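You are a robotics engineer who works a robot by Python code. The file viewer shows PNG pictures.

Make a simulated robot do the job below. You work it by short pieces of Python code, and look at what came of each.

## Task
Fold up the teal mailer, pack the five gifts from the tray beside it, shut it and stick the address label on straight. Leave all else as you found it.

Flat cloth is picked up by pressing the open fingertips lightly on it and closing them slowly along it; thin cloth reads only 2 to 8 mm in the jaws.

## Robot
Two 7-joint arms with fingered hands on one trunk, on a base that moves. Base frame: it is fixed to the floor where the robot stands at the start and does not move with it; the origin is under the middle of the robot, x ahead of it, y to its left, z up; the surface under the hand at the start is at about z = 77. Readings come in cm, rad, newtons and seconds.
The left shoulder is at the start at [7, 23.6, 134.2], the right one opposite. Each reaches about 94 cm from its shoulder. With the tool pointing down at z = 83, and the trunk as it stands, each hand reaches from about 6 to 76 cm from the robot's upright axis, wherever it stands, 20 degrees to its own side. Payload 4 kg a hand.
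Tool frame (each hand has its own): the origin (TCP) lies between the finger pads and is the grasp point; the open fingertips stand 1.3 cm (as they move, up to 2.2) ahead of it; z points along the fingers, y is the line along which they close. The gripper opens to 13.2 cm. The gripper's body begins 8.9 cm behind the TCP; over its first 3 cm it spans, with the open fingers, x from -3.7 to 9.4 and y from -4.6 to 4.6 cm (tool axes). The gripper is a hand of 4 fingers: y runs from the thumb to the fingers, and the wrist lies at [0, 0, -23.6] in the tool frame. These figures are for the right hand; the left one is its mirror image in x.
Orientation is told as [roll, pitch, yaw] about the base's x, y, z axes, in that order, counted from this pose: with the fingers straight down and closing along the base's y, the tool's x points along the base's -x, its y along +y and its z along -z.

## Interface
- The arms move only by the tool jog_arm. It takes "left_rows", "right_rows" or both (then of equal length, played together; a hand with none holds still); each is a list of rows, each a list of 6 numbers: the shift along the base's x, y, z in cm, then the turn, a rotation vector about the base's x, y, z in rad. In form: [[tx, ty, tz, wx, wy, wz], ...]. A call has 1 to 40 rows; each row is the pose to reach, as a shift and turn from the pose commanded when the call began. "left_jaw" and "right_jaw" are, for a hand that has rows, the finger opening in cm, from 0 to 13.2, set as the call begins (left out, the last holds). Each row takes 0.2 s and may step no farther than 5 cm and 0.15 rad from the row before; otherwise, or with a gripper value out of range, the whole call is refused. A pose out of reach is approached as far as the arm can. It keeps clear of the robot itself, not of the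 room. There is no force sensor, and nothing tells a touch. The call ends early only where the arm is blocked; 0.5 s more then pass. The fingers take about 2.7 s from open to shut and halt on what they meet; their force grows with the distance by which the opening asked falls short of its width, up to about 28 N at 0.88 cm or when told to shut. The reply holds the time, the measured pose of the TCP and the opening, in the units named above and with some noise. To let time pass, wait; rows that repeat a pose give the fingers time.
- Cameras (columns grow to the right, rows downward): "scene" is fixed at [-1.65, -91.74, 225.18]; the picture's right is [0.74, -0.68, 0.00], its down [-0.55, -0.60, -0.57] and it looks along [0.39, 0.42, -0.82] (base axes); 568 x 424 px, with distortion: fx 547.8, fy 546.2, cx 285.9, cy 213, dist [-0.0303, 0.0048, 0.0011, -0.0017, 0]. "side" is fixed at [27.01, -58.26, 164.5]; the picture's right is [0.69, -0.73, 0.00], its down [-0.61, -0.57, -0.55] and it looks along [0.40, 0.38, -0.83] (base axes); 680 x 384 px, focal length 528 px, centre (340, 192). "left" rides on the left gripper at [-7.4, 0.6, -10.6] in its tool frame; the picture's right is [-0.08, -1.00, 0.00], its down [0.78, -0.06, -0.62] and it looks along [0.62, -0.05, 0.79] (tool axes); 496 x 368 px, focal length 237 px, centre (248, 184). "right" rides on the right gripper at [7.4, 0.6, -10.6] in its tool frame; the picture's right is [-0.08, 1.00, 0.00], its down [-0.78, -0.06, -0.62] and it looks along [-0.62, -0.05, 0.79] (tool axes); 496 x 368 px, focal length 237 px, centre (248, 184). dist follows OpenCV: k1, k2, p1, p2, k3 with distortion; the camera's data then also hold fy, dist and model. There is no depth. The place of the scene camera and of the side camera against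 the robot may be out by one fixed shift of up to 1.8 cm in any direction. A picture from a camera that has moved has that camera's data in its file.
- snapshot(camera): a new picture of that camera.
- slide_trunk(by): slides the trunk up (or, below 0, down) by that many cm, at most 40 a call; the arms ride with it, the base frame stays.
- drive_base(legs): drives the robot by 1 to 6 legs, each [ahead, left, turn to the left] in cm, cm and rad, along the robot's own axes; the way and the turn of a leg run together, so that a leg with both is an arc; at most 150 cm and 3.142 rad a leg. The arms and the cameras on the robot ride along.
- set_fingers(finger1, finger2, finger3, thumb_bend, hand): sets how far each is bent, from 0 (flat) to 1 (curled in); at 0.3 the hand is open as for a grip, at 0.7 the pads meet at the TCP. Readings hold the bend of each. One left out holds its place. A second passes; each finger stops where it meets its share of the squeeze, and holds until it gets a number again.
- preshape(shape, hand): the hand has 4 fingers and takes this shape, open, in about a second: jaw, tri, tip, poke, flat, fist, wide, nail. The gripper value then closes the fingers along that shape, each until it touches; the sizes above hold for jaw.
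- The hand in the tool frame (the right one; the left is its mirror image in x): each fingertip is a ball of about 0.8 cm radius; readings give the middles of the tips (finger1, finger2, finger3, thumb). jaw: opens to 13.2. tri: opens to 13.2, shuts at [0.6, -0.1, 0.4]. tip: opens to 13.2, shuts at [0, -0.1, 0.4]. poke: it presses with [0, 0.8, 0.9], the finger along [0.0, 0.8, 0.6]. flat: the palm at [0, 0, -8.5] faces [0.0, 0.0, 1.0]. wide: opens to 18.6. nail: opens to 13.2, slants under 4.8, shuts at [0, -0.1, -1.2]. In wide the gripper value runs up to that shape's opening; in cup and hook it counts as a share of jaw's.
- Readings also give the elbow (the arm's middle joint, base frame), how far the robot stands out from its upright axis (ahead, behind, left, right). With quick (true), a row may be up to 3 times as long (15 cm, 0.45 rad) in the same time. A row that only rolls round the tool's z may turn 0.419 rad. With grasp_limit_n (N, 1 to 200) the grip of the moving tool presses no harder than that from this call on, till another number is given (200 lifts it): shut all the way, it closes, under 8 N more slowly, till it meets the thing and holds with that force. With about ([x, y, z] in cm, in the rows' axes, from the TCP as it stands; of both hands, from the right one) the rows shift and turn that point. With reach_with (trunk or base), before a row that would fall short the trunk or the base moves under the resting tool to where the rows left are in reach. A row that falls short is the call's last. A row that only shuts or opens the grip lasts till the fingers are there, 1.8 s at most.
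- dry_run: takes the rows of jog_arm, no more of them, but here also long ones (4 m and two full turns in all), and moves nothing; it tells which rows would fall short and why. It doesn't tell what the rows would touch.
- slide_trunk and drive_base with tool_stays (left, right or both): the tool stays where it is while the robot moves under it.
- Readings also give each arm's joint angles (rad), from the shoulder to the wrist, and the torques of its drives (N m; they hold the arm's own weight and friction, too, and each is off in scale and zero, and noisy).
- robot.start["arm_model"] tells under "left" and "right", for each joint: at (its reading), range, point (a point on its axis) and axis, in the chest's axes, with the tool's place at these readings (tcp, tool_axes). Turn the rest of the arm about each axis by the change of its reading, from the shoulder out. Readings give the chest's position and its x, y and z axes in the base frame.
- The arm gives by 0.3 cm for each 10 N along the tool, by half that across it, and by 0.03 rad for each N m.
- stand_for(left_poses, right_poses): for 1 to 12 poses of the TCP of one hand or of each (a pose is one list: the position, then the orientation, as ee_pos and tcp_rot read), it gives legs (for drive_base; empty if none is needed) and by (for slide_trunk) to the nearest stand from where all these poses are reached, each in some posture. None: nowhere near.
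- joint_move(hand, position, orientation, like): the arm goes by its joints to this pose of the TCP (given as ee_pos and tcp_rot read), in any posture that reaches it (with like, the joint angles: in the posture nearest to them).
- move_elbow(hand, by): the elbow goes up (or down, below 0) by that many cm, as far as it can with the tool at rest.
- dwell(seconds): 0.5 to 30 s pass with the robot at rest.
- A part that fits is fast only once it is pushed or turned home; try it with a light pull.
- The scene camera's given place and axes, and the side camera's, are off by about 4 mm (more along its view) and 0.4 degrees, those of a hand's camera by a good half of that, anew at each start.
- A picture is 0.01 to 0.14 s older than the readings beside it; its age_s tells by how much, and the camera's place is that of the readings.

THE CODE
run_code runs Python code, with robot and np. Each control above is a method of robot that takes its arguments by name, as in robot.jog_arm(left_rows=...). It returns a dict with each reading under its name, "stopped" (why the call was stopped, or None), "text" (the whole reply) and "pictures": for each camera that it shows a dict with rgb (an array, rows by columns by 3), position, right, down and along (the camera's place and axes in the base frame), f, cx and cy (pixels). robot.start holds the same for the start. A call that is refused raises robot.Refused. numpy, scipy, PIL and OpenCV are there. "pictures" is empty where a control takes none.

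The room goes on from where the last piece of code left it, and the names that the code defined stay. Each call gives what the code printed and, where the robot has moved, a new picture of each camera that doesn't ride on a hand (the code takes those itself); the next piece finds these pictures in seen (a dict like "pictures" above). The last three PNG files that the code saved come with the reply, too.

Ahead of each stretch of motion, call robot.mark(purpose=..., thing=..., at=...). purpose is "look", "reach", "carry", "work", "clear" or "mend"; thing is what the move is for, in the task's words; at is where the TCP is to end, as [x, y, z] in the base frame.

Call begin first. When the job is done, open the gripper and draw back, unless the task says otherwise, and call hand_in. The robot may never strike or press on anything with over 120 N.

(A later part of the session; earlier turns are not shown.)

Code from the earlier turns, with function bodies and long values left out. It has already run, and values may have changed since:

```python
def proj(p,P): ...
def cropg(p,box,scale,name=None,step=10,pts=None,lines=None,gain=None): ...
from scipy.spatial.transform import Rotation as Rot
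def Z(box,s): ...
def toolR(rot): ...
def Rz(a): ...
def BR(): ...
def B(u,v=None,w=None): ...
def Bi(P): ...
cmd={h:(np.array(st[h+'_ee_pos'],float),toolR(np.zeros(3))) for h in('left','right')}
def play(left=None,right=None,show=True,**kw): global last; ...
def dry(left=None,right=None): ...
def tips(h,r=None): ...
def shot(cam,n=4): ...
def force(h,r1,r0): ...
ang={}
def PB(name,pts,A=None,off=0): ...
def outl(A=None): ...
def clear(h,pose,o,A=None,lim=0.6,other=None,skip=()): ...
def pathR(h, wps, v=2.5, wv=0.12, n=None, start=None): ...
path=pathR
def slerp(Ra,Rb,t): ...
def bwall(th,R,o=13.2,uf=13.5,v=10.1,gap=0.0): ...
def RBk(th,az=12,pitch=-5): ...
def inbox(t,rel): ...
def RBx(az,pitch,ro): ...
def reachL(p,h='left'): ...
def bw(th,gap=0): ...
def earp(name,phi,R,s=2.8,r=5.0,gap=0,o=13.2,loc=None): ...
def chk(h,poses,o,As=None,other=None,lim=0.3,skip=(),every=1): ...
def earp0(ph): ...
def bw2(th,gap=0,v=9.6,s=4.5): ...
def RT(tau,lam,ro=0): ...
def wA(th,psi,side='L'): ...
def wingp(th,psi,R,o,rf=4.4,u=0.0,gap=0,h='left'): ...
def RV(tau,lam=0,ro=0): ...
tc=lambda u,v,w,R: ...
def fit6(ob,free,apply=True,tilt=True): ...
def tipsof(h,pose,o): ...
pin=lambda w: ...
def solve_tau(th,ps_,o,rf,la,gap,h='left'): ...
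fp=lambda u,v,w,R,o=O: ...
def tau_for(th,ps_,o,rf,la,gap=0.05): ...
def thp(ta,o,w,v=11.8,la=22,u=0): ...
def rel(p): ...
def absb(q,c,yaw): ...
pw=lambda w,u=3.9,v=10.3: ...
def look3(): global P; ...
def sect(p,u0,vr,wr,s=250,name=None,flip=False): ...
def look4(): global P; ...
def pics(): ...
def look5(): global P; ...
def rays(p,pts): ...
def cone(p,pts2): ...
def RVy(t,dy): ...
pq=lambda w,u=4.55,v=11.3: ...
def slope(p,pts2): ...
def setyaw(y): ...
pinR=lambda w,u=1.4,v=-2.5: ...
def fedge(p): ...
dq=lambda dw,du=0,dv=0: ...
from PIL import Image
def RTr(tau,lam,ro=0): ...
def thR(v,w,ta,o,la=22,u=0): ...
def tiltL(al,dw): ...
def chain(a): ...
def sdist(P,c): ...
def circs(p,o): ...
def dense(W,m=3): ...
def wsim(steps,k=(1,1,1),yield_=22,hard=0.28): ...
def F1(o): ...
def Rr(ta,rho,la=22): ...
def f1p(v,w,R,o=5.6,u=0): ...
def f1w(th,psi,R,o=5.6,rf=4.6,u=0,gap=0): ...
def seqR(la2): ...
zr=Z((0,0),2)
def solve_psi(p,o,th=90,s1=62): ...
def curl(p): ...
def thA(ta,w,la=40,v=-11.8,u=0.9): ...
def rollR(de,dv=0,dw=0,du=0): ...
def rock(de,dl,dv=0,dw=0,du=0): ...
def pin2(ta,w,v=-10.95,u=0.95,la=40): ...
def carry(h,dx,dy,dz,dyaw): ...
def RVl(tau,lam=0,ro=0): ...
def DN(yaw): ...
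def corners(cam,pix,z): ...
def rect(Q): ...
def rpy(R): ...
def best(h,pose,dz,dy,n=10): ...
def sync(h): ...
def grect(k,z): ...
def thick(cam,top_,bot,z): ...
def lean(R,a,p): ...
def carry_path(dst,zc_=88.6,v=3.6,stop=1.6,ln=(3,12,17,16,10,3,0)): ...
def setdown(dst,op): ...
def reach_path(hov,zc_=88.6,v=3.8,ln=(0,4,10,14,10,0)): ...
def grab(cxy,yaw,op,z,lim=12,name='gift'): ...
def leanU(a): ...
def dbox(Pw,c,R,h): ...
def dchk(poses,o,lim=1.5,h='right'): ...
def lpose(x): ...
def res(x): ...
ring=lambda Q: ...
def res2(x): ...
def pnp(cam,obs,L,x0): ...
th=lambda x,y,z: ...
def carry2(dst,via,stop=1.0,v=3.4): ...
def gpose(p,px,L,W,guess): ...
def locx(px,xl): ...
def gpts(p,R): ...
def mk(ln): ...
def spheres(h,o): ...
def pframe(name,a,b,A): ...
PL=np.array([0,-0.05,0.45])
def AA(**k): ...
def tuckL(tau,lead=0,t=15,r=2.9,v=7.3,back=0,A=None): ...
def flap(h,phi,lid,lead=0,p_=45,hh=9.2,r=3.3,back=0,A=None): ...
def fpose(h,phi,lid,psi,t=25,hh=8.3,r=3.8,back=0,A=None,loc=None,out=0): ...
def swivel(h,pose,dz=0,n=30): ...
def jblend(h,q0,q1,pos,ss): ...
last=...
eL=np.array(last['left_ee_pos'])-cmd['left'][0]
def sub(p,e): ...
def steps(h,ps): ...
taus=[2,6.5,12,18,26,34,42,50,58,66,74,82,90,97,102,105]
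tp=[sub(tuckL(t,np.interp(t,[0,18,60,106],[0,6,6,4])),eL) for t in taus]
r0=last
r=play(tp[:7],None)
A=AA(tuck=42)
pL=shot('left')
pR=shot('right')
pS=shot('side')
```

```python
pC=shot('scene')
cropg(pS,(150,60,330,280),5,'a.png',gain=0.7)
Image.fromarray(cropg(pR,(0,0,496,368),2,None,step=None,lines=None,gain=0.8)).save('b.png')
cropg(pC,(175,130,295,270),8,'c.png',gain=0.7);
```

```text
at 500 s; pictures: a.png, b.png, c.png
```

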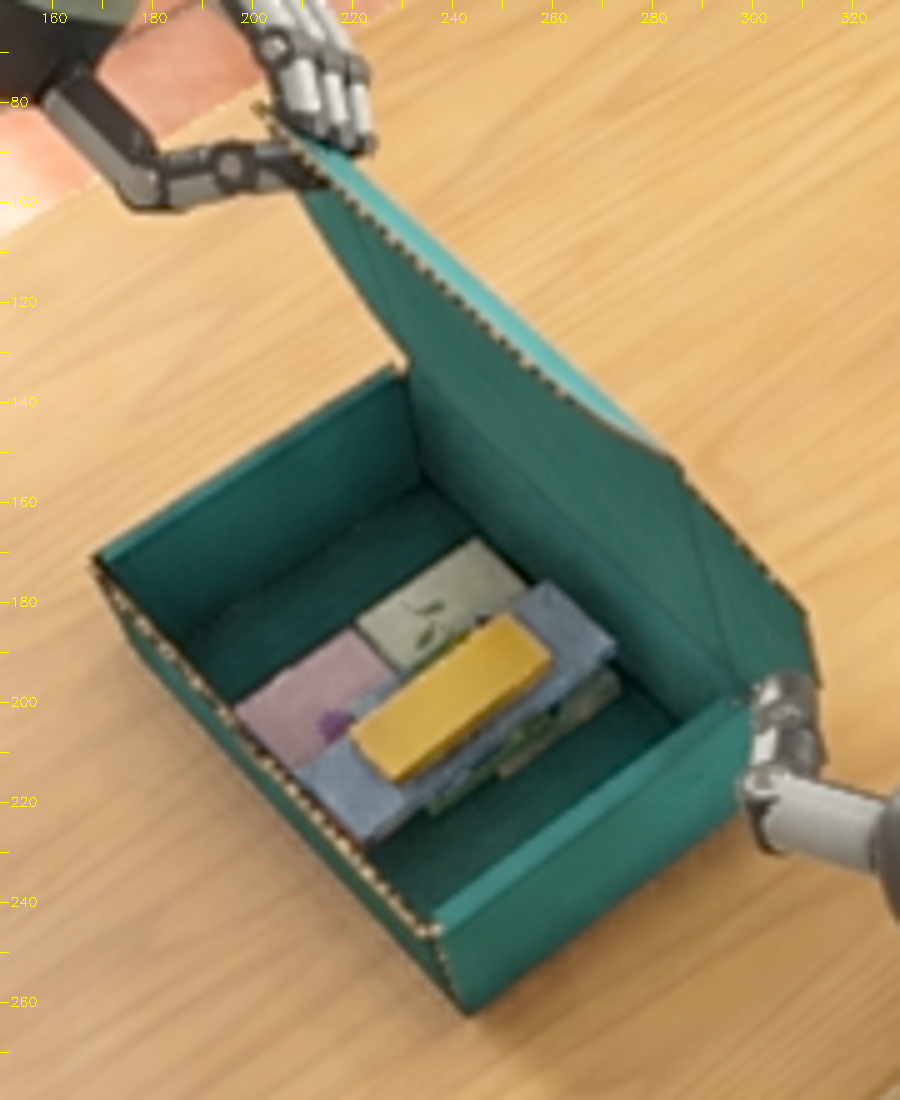

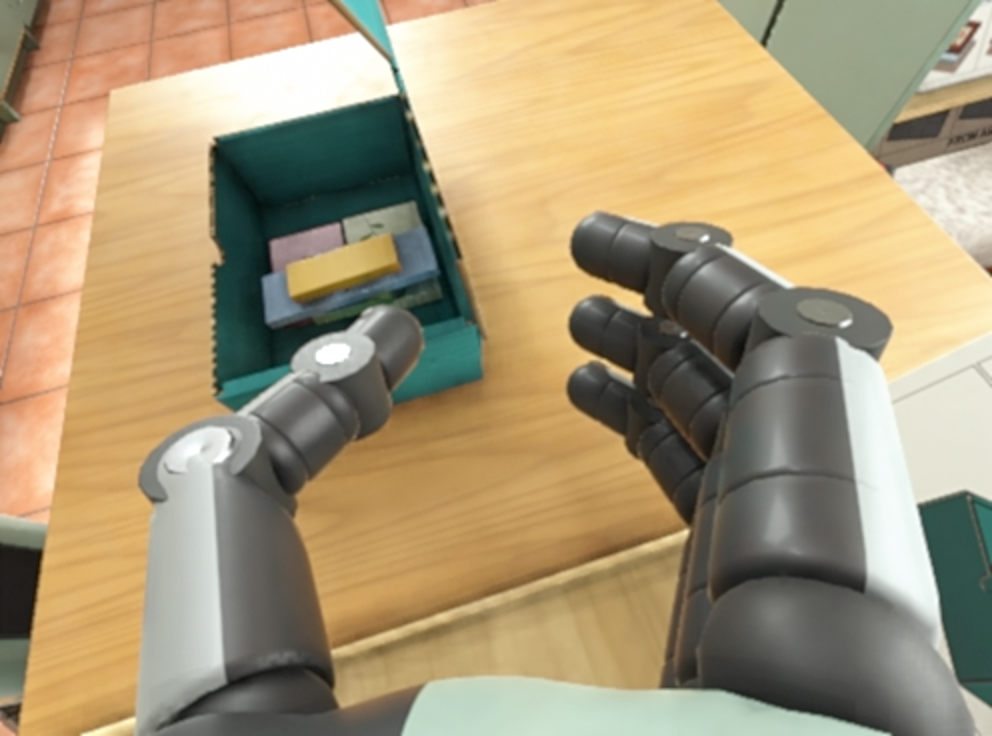

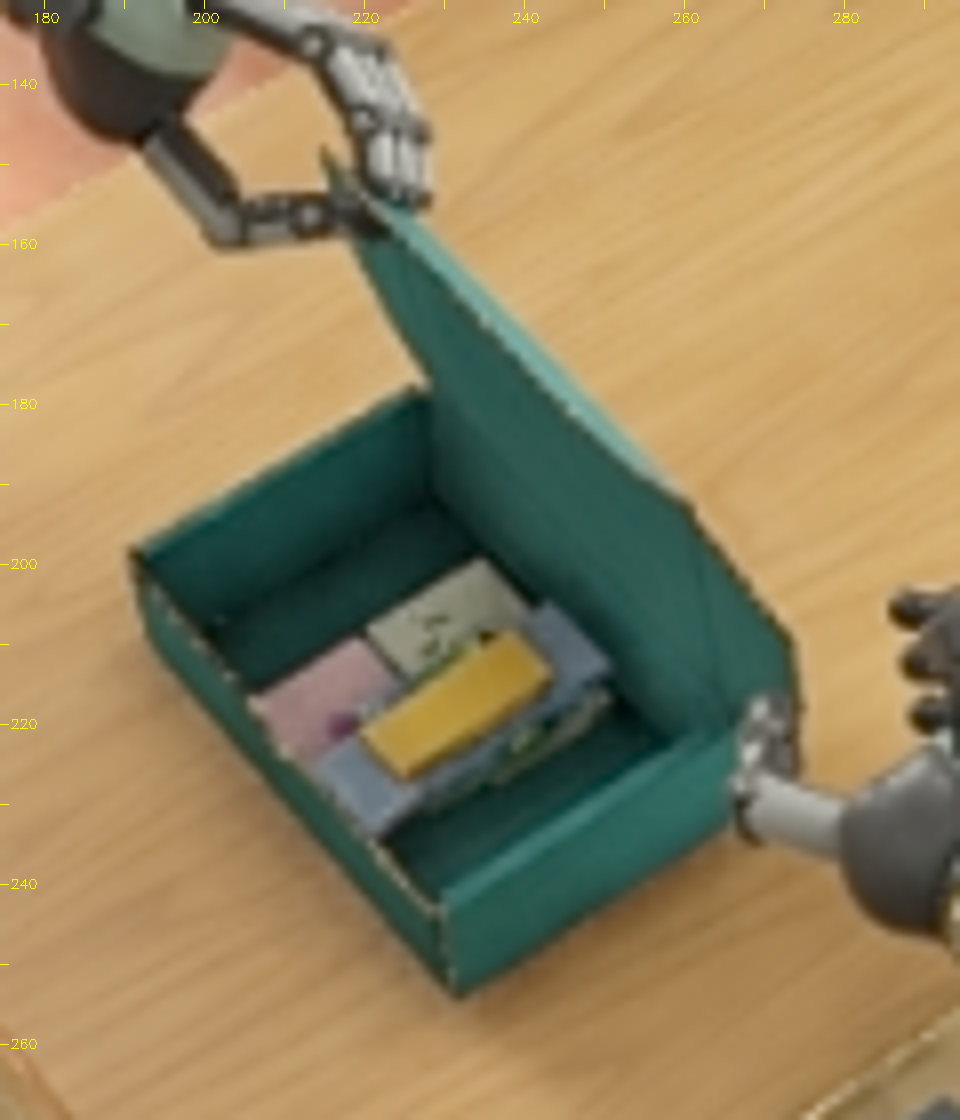

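```python
za=Z((150,60),5); zc=Z((175,130),8)
ang.setdefault('tuck',0); ang['tuck']=38
ob=[(pS,za(96,560),'F',(-13.5,10.5)),(pS,za(432,930),'F',(-13.5,-10.5)),(pS,za(469,1014),'floor',(-6.92,-10.8)),(pS,za(678,464),'lid',(26.85,-9.65)),(pS,za(804,610),'dR',(24.1,-15.2)),(pS,za(256,104),'dL',(24.1,15.2)),(pS,za(408,362),'lid',(13.45,9.65)),
(pC,zc(134,554),'F',(-13.5,10.5)),(pC,zc(442,910),'F',(-13.5,-10.5)),(pC,zc(459,996),'floor',(-6.92,-10.8)),(pC,zc(688,503),'lid',(26.85,-9.65)),(pC,zc(790,634),'dR',(24.1,-15.2)),(pC,zc(323,148),'dL',(24.1,15.2)),
(pR,zr(213,138),'F',(-13.5,10.5)),(pR,zr(218,395),'F',(-13.5,-10.5)),(pR,zr(481,377),'floor',(6.92,-10.8)),(pR,zr(394,64),'lid',(26.85,-9.65)),
(pR,zr(345,12),'tuck',[(26.85,-9.15),(31,-9.1)]),(pS,za(500,335),'tuck',[(32.65,-7.3),(32.65,7.3)]),(pL,zr(527,695),'dL',(24.1,15.2))]
c,R=fit6(ob,['F','Bk','lid','tuck','dL','dR'],apply=False)
```

```text
c [53.5  -6.51 77.12] yaw -4.02 roll,pitch [ 0.5 -1.3] {'F': 89.3, 'Bk': 86.2, 'lid': 6.5, 'tuck': 27.5, 'dL': -1.2, 'dR': -2.1} res [-0.4  0.9 -0.   0.4 -0.   0.6  0.4  0.8  0.7  0.8  0.6  1.3  0.9  2.1 -0.3  0.7 -0.7  0.2 -0.3  0.7  0.5  0.8  0.7  1.3 -0.5  0.4 -0.  -0.6  0.6 -3.8  0.1 -3.2 -0.8 -0.2 -1.2  0.   0.9  0.  -0.1
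  0. ]
at 500 s; pictures: none, as the robot has not moved
```

```python
c,R=fit6(ob,['F','Bk','lid','tuck','dL','dR'],apply=True,tilt=False)
T=Bi(tips('left')); pc_=0.5*(T[1]+T[3]); print(T.round(2),pc_)
p,ea,eb,n=pframe('tuck',26.85,0,ang); print('pinch on tuck r,v,n',(pc_-p)@ea,(pc_-p)@eb,(pc_-p)@n)
Rm=toolR(last['left_tcp_rot']); print('hand vs tuck',np.degrees(Rot.from_matrix(BR().T@Rm@tuckL(ang['tuck'])[1].T@BR()).as_rotvec()))
```

```text
c [53.43 -6.65 77.1 ] yaw -3.93 roll,pitch [ 0. -0.] {'F': 88.9, 'Bk': 88.4, 'lid': 5.0, 'tuck': 27.8, 'dL': -3.8, 'dR': -2.4} res [-0.1  1.   0.3 -0.1  0.1  0.7  0.3  0.8  0.7  0.7  1.7  1.9  0.6  3.6 -0.1  0.8 -0.4 -0.1 -0.2  0.7  0.5  0.8  0.6  1.3  0.1  0.6 -0.  -0.5 -0.2 -4.2  0.2 -2.  -0.5  0.5 -1.2  0.   0.9  0.  -0.
  0.6]
[[ 4.12  6.52 24.72]
 [ 5.31  7.32 22.85]
 [ 6.44  8.11 21.02]
 [ 4.18  7.41 21.83]] [ 4.748  7.369 22.34 ]
pinch on tuck r,v,n 2.7906221193871787 7.369130714582961 0.14090979857221317
hand vs tuck [  0.227 -10.633   5.299]
at 500 s; pictures: none, as the robot has not moved
```

```python
from scipy.optimize import brentq
def tk(tau,up_,lead,dyaw=0,dz=0,r=2.8):
    lid=brentq(lambda l:PB('tuck',[(26.85+r,7.35)],AA(lid=l,tuck=tau))[0,0]-up_,-40,60)
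    p,R=tuckL(tau,lead,r=r,v=7.35,A=AA(lid=lid)); c=p+R@PL; R=Rz(dyaw)@R
    return (c-R@PL+[0,0,dz],R),lid
q0,l0=tk(27.8,4.75,10.6,5.3); print(l0,q0[0]-cmd['left'][0],np.degrees(Rot.from_matrix(q0[1]@cmd['left'][1].T).as_rotvec()))
e0=np.array(last['left_ee_pos'])-cmd['left'][0]; off=np.array(last['left_ee_pos'])-q0[0]; print('off',off,e0)
taus=[33,42,52,62,72,81,89,96,102,106]; tp=[]; lids=[]
for t in taus:
    p,l=tk(t,np.interp(t,[28,72],[4.75,6.0]),np.interp(t,[28,62],[10.6,-2]),np.interp(t,[28,72],[5.3,0]),np.interp(t,[28,42],[0,-0.1]))
    tp.append((p[0]+off-e0*[1,1,0.3],p[1])); lids.append(l)
print(steps('left',tp),np.round(lids,1),[round(p[0][2],2) for p in tp],cmd['left'][0]); dry(tp)
r0=last
r=play(tp[:5],None); print(r['left_width'],r['left_fingertips'],force('left',r,r0).round(1))
A=AA(tuck=72,lid=lids[4])
pL=shot('left'); pR=shot('right'); pS=shot('side')
Image.fromarray(cropg(pR,(0,0,496,368),2,None,step=None,lines=outl(A))).save('a.png')
cropg(pS,(140,30,340,280),4,'b.png',lines=outl(A));
```

```text
5.359197803541656 [-0.166 -0.004  0.219] [ 0.012 -0.48  -0.183]
off [ 0.003 -0.063  0.016] [-0.163 -0.067  0.235]
(0.14653357023706762, 0.48526792567099925) [ 4.1  1.9 -0.5 -2.6 -4.6 -5.3 -5.6 -5.7 -5.7 -5.6] [99.44, 99.18, 98.9, 98.56, 98.16, 97.75, 97.36, 97.0, 96.7, 96.49] [58.783  0.797 99.405]
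every row is in reach
left fingertips at the last pose, as now bent (base frame): [[57.7, -0.3, 97.4], [59.9, 0.2, 97.3], [62.2, 0.8, 97.3], [60.1, 0.4, 95.9]]
left pos [59.9   0.48 98.68] err [-0.13 -0.24  0.52] roterr [-0.005 -0.002  0.003] w 0.03 box [ 5.97  7.55 21.58]
   q [1.161, 0.871, -1.693, 1.527, 0.065, 0.705, 1.571] tau [16.36, 4.38, 6.83, 0.03, 0.28, -0.35, -0.05]
['clock: 501.0', "left joints allow a turn about the tool's z of: [5.061, -2.269]"]
0.03 [[-2.32, 0.98, 0.47], [0.05, 0.65, 0.48], [2.33, 0.52, 0.39], [0.11, -0.86, 0.29]] [0.9 0.  3.9]
at 501 s; pictures: scene, side, a.png, b.png
```

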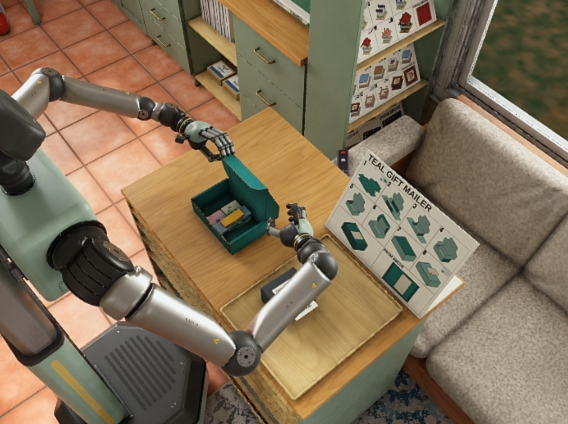

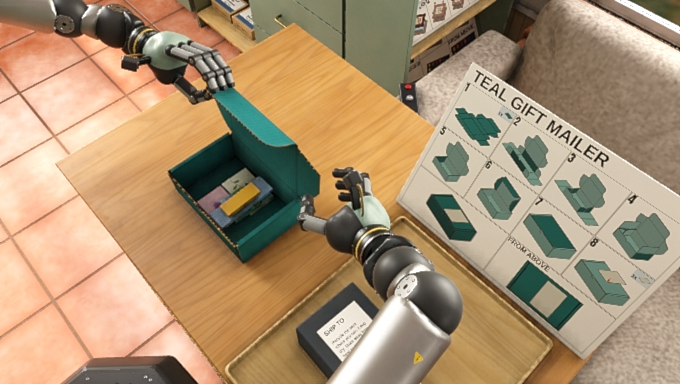

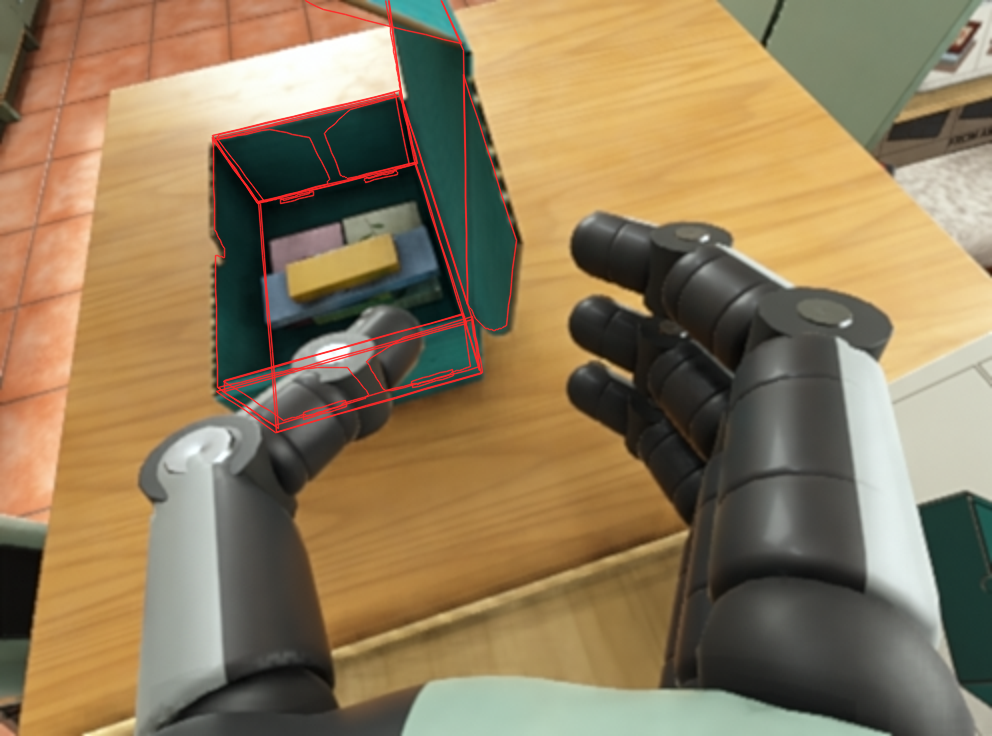

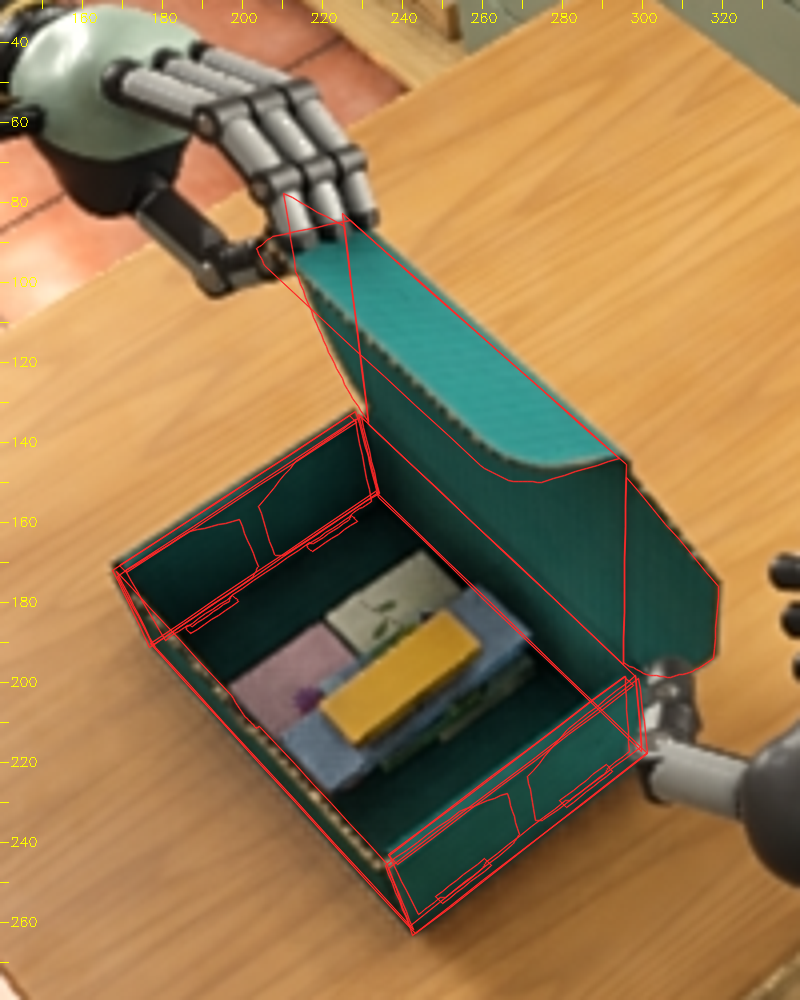

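```python
taus=[78,86,94,102,109,114]; tp=[]; lids=[]
for t in taus:
    p,l=tk(t,6.0,np.interp(t,[72,94],[-2,-7]),0,-0.1)
    tp.append((p[0]+off-e0*[1,1,0.3],p[1])); lids.append(l)
print(steps('left',tp),np.round(lids,1)); dry(tp)
r=play(tp,None); print(r['left_width'],r['left_fingertips'],force('left',r,r0).round(1))
A=AA(tuck=103,lid=-5.6)
pL=shot('left'); pR=shot('right'); pS=shot('side')
Image.fromarray(cropg(pR,(0,0,496,368),2,None,step=None,lines=outl(A))).save('a.png')
cropg(pS,(140,30,340,280),4,'b.png',lines=outl(A));
```

```text
(0.1400077363699669, 0.40655033367892485) [-5.1 -5.5 -5.7 -5.7 -5.4 -5.2]
every row is in reach
left fingertips at the last pose, as now bent (base frame): [[57.6, -0.2, 96.8], [59.9, 0.2, 97.0], [62.1, 0.8, 97.2], [60.1, 0.4, 95.5]]
left pos [59.94  0.68 96.35] err [-0.05 -0.04  0.25] roterr [-0.005 -0.008  0.003] w 0.03 box [ 6.    7.76 19.25]
   q [1.035, 0.798, -1.717, 1.391, 0.358, 0.812, 1.03] tau [15.61, 5.31, 6.6, 0.2, 0.04, -0.28, 0.14]
['clock: 502.7', "left joints allow a turn about the tool's z of: [4.538, -3.142]"]
0.03 [[-2.28, 0.67, 0.5], [0.05, 0.65, 0.48], [2.34, 0.68, 0.52], [0.11, -0.86, 0.29]] [ 1.2 -0.4  4.8]
at 503 s; pictures: scene, side, a.png, b.png
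```

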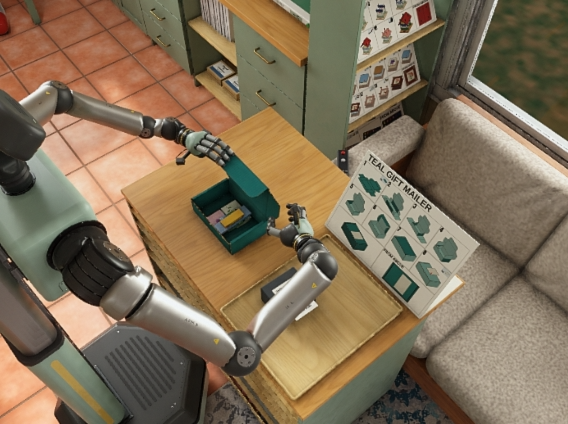

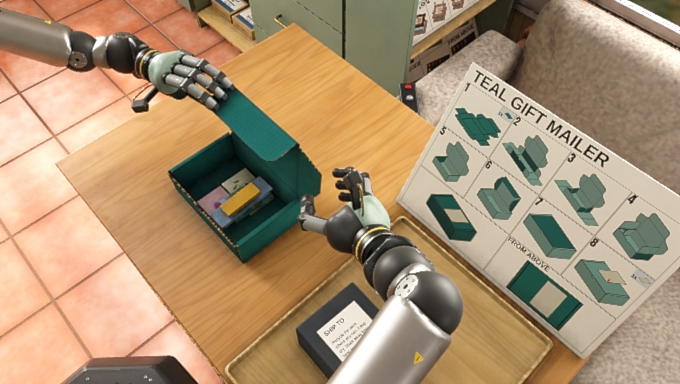

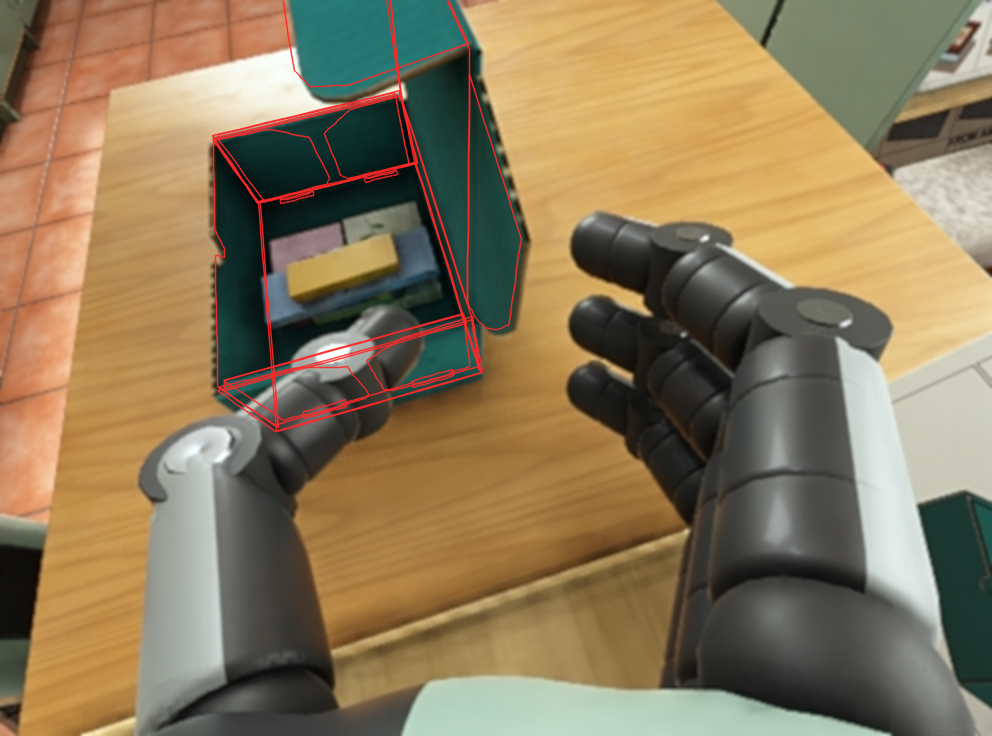

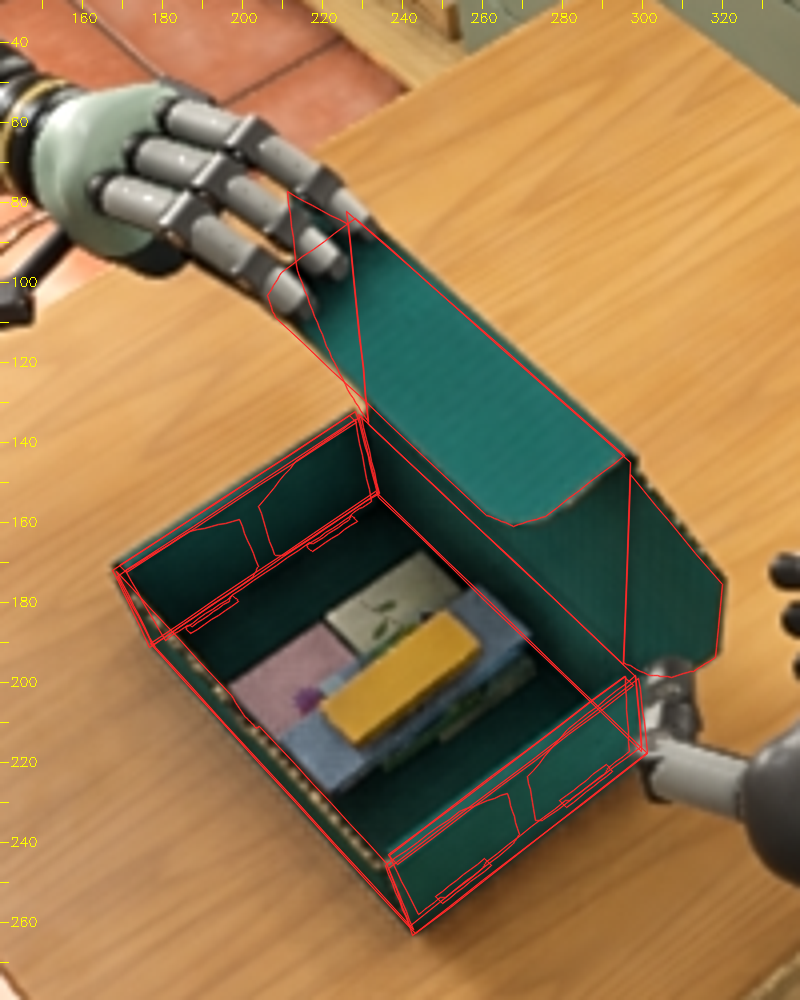

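```python
ang.update(lid=-3,tuck=59)
bk=[tk(t,6.1,0,0,0)[0] for t in (99,91,83,76)]; bk=[(p+off-e0*[1,1,0.3],R) for p,R in bk]
gL=fpose('left',0,-3,20,back=6.0)
pe,Re=bk[-1]
pl=bk+pathR('left',[(pe-3.0*Re[:,2]+[0,0,0.3],slerp(Re,gL[1],0.12)),tc(6.3,16.0,22,slerp(Re,gL[1],0.5)),tc(6.0,19.3,19.3,slerp(Re,gL[1],0.85)),gL],v=2.2,wv=0.14,start=bk[-1])
gR=fpose('right',0,-3,20,back=5.5)
pr=path('right',[gR],n=len(pl))
print(len(pl),steps('left',pl)); chk('left',pl[3:],4.0,lim=0.9); dry(pl,pr)
```

```text
16 (0.15657465552971714, 1.8021493595651)
0 [ 6.2  7.8 21. ] {'f1tip/tuck': 0.89}
1 [ 6.   8.3 21.1] {}
2 [ 5.6  9.7 21.4] {}
3 [ 5.5 11.5 21.7] {}
4 [ 5.7 13.1 21.8] {}
5 [ 6.1 14.5 21.9] {}
6 [ 6.3 15.8 22. ] {}
7 [ 6.2 17.1 21.7] {}
8 [ 6.1 18.4 20.9] {}
9 [ 6.  19.2 19.8] {}
10 [ 6.  19.3 18.8] {}
11 [ 5.8 19.1 17.9] {}
12 [ 5.8 19.  17.6] {}
every row is in reach
left fingertips at the last pose, as now bent (base frame): [[61.5, 10.7, 96.8], [61.2, 11.6, 94.7], [61.0, 12.6, 92.6], [59.8, 11.4, 94.8]]
right fingertips at the last pose, as now bent (base frame): [[61.4, -25.2, 96.3], [61.1, -26.1, 94.3], [60.7, -27.0, 92.2], [55.7, -23.8, 94.3]]
at 503 s; pictures: scene, side
```

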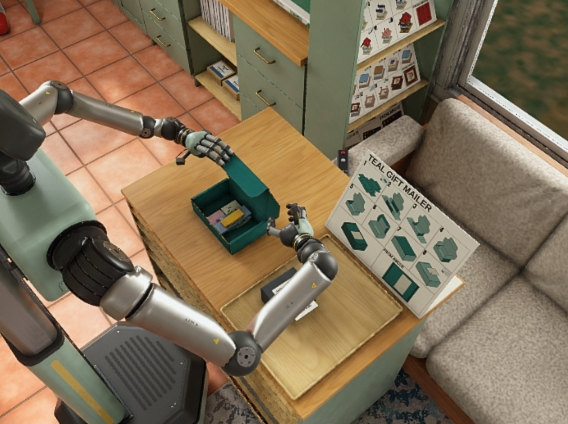

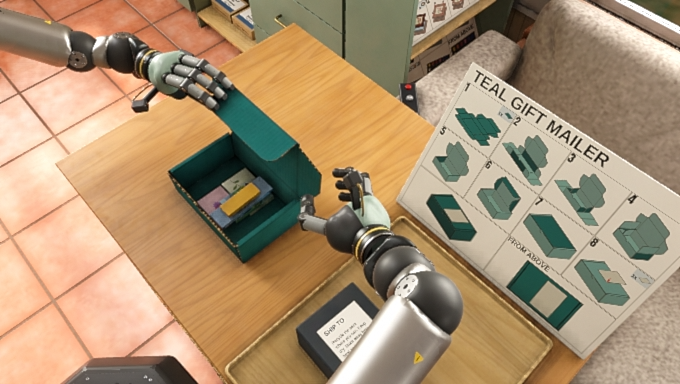

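```python
bk=[tk(t,6.1,0,0,0)[0] for t in (102,95,88,81,75)]; bk=[(p+off-e0*[1,1,0.3],R) for p,R in bk]
pe,Re=bk[-1]
pl=pathR('left',[(pe-3.0*Re[:,2]+[0,0,0.3],slerp(Re,gL[1],0.12)),tc(6.3,16.0,22,slerp(Re,gL[1],0.5)),tc(6.0,19.3,19.3,slerp(Re,gL[1],0.85)),gL],v=2.2,wv=0.14,start=bk[-1])
print(steps('left',bk+pl))
robot.mark(purpose='clear',thing="tuck flap of the mailer's lid",at=[float(v) for v in pe])
r=play(bk,None,left_jaw=4.0,show=False); print(r['left_width'])
if r['left_width']>3.0:
    robot.mark(purpose='reach',thing="dust flaps of the mailer's lid",at=[float(v) for v in fpose('left',0,-3,20)[0]])
    r=play(pl,path('right',[gR],n=len(pl)))
pL=shot('left'); pR=shot('right'); pS=shot('side'); pC=shot('scene')
Image.fromarray(cropg(pL,(0,0,496,368),2,None,step=None,lines=outl(ang))).save('a.png')
Image.fromarray(cropg(pR,(0,0,496,368),2,None,step=None,lines=outl(ang))).save('b.png')
cropg(pS,(150,60,330,280),5,'c.png',lines=outl(ang),gain=0.8);
```

```text
(0.139732545486703, 1.7951835739626316)
3.67
left pos [60.4  11.82 94.95] err [-0.12 -0.05  0.2 ] roterr [ 0.002 -0.002 -0.   ] w 4.02 box [ 5.69 18.9  17.85]
   q [1.175, 1.061, -1.543, 1.581, -0.403, 0.578, 2.519] tau [18.35, 4.9, 9.62, 0.31, 1.77, 0.41, 0.02]
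right pos [ 58.36 -25.35  94.42] err [ 0.25  0.2  -0.12] roterr [ 0.    -0.004 -0.002] w 4.03 box [  6.21 -18.32  17.32]
   q [0.346, 0.836, -0.279, 1.607, -1.059, 0.265, 2.162] tau [14.0, 9.88, 9.84, 3.93, 1.28, 0.29, -0.03]
['clock: 507.0', "left joints allow a turn about the tool's z of: [5.934, -0.524]", "right joints allow a turn about the tool's z of: [0.873, -5.585]"]
at 507 s; pictures: scene, side, a.png, b.png, c.png
```

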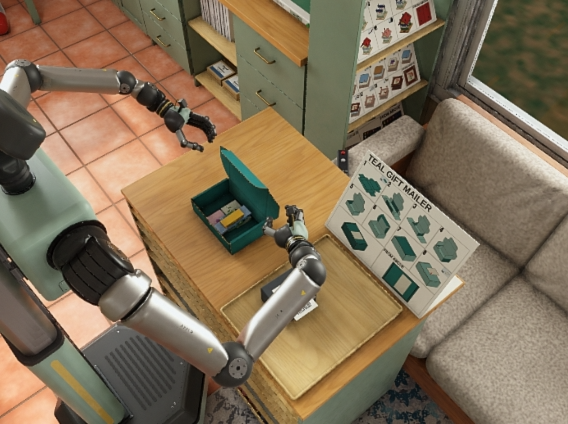

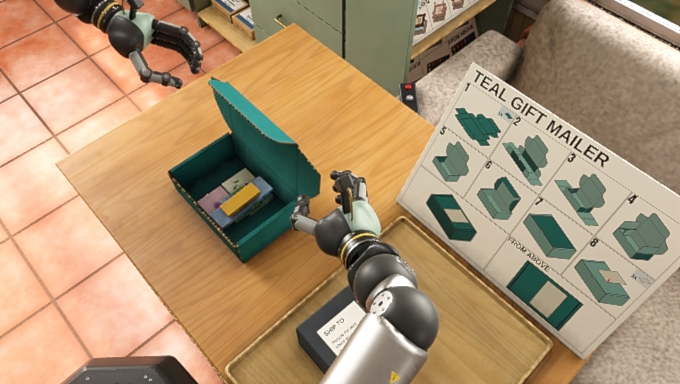

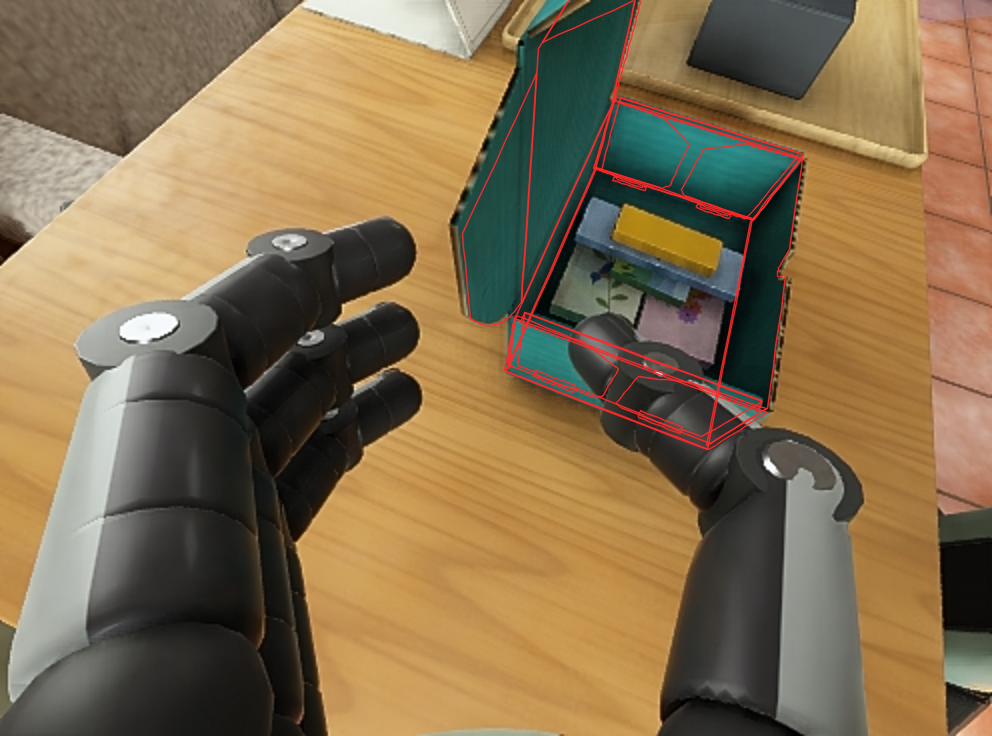

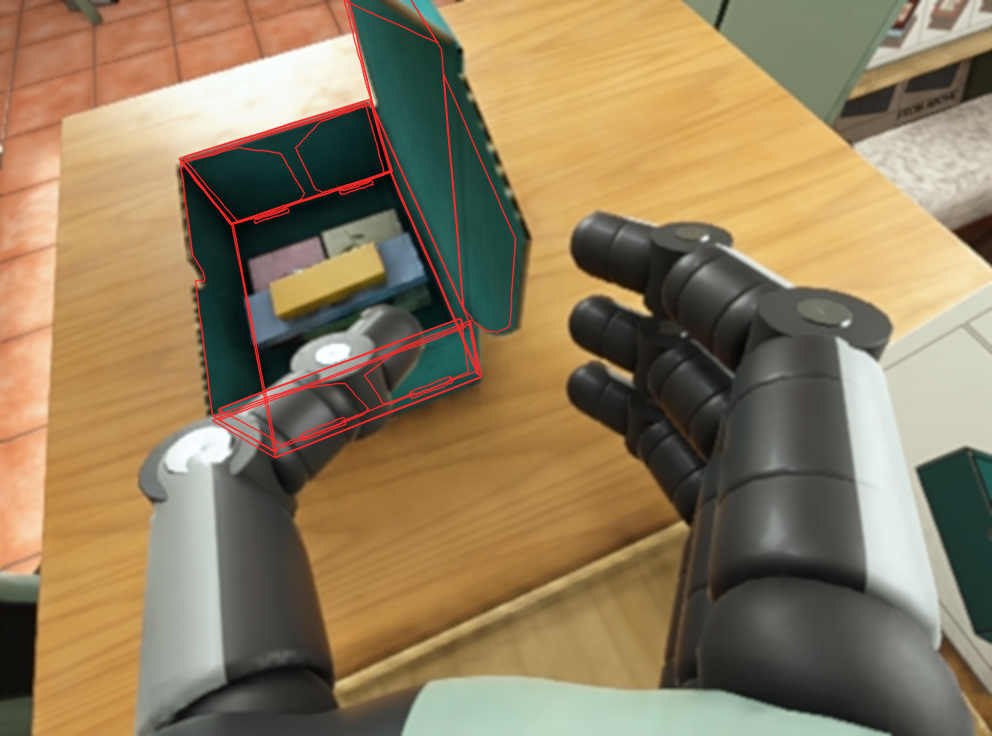

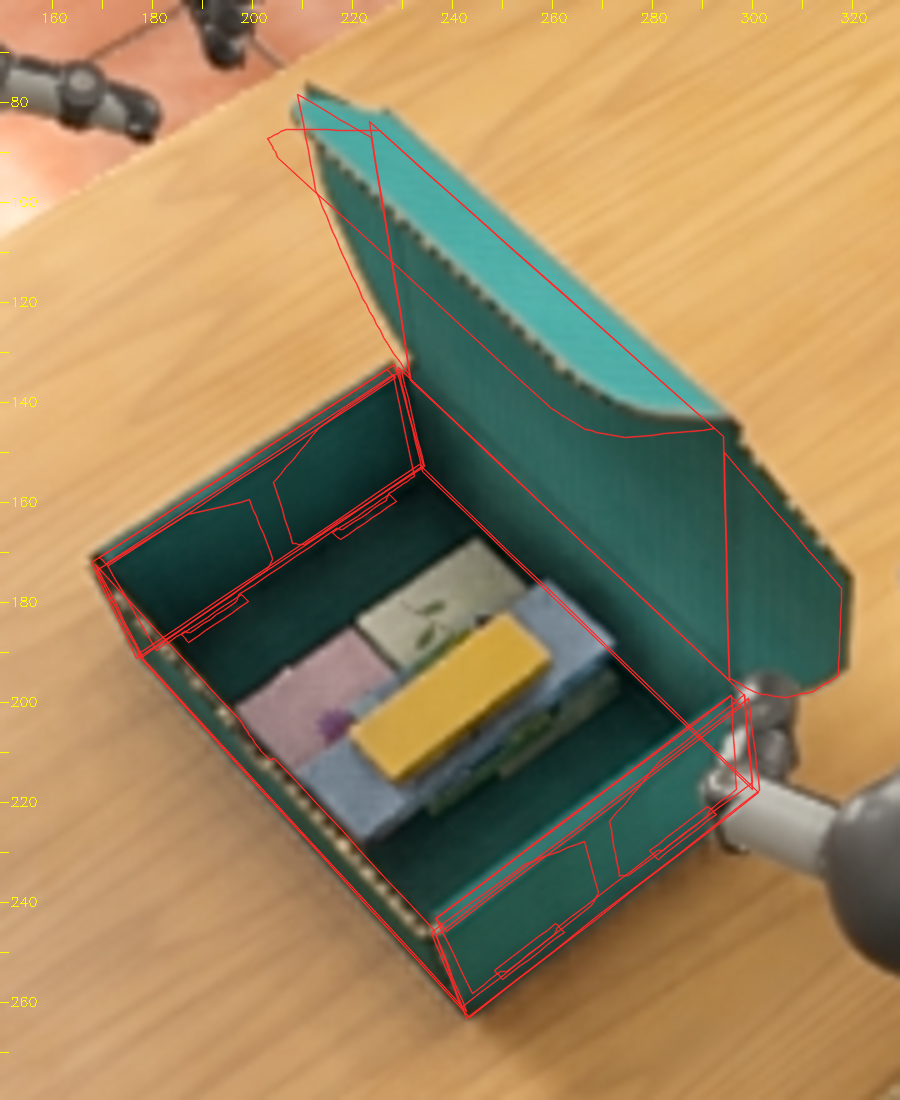

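```python
ob=[(pS,za(96,560),'F',(-13.5,10.5)),(pS,za(432,930),'F',(-13.5,-10.5)),(pS,za(469,1014),'floor',(-6.92,-10.8)),(pS,za(738,424),'lid',(26.85,-9.65)),(pS,za(851,578),'dR',(24.1,-15.2)),(pS,za(306,87),'dL',(24.1,15.2)),(pS,za(386,111),'lid',(26.85,9.65)),(pS,za(450,270),'tuck',[(32.65,-7.3),(32.65,7.3)]),
(pR,zr(180,163),'F',(-13.5,10.5)),(pR,zr(479,379),'floor',(6.92,-10.8)),(pR,zr(458,47),'lid',(26.85,-9.65)),(pR,zr(527,238),'dR',(24.1,-15.2)),(pR,zr(518,327),'dR',(19.3,-15.2)),
(pL,zr(455,225),'dL',(24.1,15.2)),(pL,zr(464,312),'dL',(19.3,15.2)),(pL,zr(523,41),'lid',(26.85,9.65)),(pL,zr(804,156),'F',(-13.5,-10.5)),(pL,zr(506,370),'floor',(6.92,10.8)),(pL,zr(770,408),'F',(-13.5,10.5))]
c,R=fit6(ob,['F','Bk','lid','tuck','dL','dR'],apply=True,tilt=False)
print(PB('lid',[(13.45,0),(26.85,0)],ang))
for h,p_,pts in(('left',pL,((455,225),(464,312))),('right',pR,((527,238),(518,327)))):
    nm='dL' if h=='left' else 'dR'; s=1 if h=='left' else -1
    M=B(PB(nm,[(24.1,15.2*s),(19.3,15.2*s)],ang)); print(h,proj(p_,M)*2+1,pts)
```

```text
c [53.44 -6.74 77.1 ] yaw -4.17 roll,pitch [ 0. -0.] {'F': 87.9, 'Bk': 84.3, 'lid': 0.8, 'tuck': 52.7, 'dL': -1.3, 'dR': -0.9} res [-0.1  1.3 -0.1  0.6  0.2  1.   0.1  1.5  0.2  1.5  0.4  1.  -0.2  1.1  0.   0.  -0.2 -1.4  0.8 -0.   0.1  0.3  0.   0.3  0.2 -0.2 -0.7  1.   0.2  1.2 -0.3  0.6  0.4 -0.2 -0.2 -0.1 -0.8 -0.2]
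[[ 7.565  0.     6.618]
 [ 8.696  0.    19.97 ]]
left [[451.284 226.335]
 [462.53  313.829]] ((455, 225), (464, 312))
right [[529.475 237.999]
 [520.273 325.988]] ((527, 238), (518, 327))
at 507 s; pictures: none, as the robot has not moved
```

```python
eL=np.array(last['left_ee_pos'])-cmd['left'][0]; eR=np.array(last['right_ee_pos'])-cmd['right'][0]; E={'left':eL,'right':eR}
LID=ang['lid']
def fp(h,phi,psi,pre=0,**k):
    p,R=fpose(h,phi,k.pop('lid',LID),psi,**{**dict(hh=8.0,r=4.1),**k}); s=1 if h=='left' else -1
    return (p-E[h]-BR()@[0,s*pre,0],R)
phis=[3,9,16,24,32,40,48,56,63,69,73]
arc={h:[fp(h,f,np.interp(f,[0,20,73],[20,28,44]),np.interp(f,[0,12],[0.05,0.25])) for f in phis] for h in E}
g={h:fp(h,-1,20) for h in E}
for h in E:
    for i in (0,5,10):
        A=AA(dL=phis[i],dR=phis[i]); print(h,phis[i],clear(h,arc[h][i],0.3,A,0.6,other=('right',arc['right'][i],0.3) if h=='left' else None))
d=dry([g['left']]+arc['left'],[g['right']]+arc['right'])
if 'every row' in d['text']:
    r=play(path('left',[g['left']],n=5),path('right',[g['right']],n=5),left_jaw=2.2,right_jaw=2.2,show=False)
    r=play([g['left']],[g['right']],left_jaw=0,right_jaw=0,grasp_limit_n=20)
    for h in E: print(h,r[h+'_width'],r[h+'_fingertips'],Bi(tips(h)).round(2))
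pL=shot('left'); pR=shot('right'); pS=shot('side')
Image.fromarray(cropg(pL,(0,0,496,368),2,None,step=None,lines=outl(ang))).save('a.png')
Image.fromarray(cropg(pR,(0,0,496,368),2,None,step=None,lines=outl(ang))).save('b.png')
```

```text
left 3 {'f1dist/dL': 0.52, 'f1tip/dL': 0.32, 'f2dist/dL': 0.39, 'f2tip/dL': 0.19, 'f3dist/dL': 0.28, 'f3tip/dL': 0.07, 'thdist/dL': 0.32, 'thtip/dL': -0.05}
left 40 {'f1dist/dL': 0.21, 'f1tip/dL': -0.17, 'f2dist/dL': 0.45, 'f2tip/dL': 0.07, 'f3tip/dL': 0.3, 'thdist/dL': 0.35, 'thtip/dL': 0.13}
left 73 {'f1dist/dL': -0.23, 'f1tip/dL': -0.72, 'f2dist/dL': 0.29, 'f2tip/dL': -0.19, 'f3tip/dL': 0.33, 'thdist/dL': 0.14, 'thtip/dL': 0.11}
right 3 {'f1dist/dR': 0.14, 'f1tip/dR': -0.06, 'f2dist/dR': 0.01, 'f2tip/dR': -0.18, 'f3dist/dR': -0.04, 'f3tip/dR': -0.31, 'thtip/dR': 0.33}
right 40 {'f1dist/dR': 0.01, 'f1tip/dR': -0.36, 'f2dist/dR': 0.25, 'f2tip/dR': -0.13, 'f3dist/dR': 0.49, 'f3tip/dR': 0.11, 'thdist/dR': 0.55, 'thtip/dR': 0.33}
right 73 {'f1dist/dR': -0.19, 'f1tip/dR': -0.68, 'f2dist/dR': 0.33, 'f2tip/dR': -0.16, 'f3tip/dR': 0.37, 'thdist/dR': 0.11, 'thtip/dR': 0.07}
every row is in reach
left fingertips at the last pose, as now bent (base frame): [[61.4, 4.6, 94.0], [60.8, 5.3, 92.0], [60.2, 6.1, 89.9], [56.2, 1.8, 92.0]]
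right fingertips at the last pose, as now bent (base frame): [[59.6, -19.1, 94.1], [58.9, -19.8, 92.0], [58.2, -20.4, 90.0], [54.9, -15.5, 92.1]]
left pos [62.77  6.73 91.77] err [-0.02 -0.09  0.1 ] roterr [-0.001  0.001 -0.004] w 0.13 box [ 8.33 14.11 14.67]
   q [1.155, 0.902, -1.578, 1.471, -0.349, 0.538, 2.527] tau [20.73, 5.08, 9.72, -0.41, 1.96, 0.2, 0.13]
right pos [ 60.62 -21.57  91.99] err [0.27 0.08 0.  ] roterr [-0.001 -0.003  0.002] w 0.01 box [  8.24 -14.27  14.89]
   q [0.415, 0.733, -0.368, 1.518, -1.031, 0.199, 2.114] tau [15.87, 10.11, 9.83, 3.65, 1.32, 0.22, -0.04]
['clock: 510.2', "left joints allow a turn about the tool's z of: [5.934, -1.047]", "right joints allow a turn about the tool's z of: [1.047, -5.585]"]
left 0.13 [[-2.25, 0.43, 0.57], [-0.02, 0.64, 0.33], [2.34, 0.68, 0.44], [0.0, -0.94, 0.26]] [[ 9.23 12.88 16.47]
 [ 9.03 14.04 14.55]
 [ 8.77 14.9  12.36]
 [ 7.52 13.57 14.56]]
right 0.01 [[2.27, 0.72, 0.42], [0.0, 0.69, 0.6], [-2.32, 0.8, 0.54], [0.04, -0.82, 0.33]] [[  9.37 -13.25  16.77]
 [  9.08 -13.99  14.64]
 [  8.83 -15.    12.56]
 [  7.58 -13.69  14.78]]
at 510 s; pictures: scene, side, a.png, b.png
```

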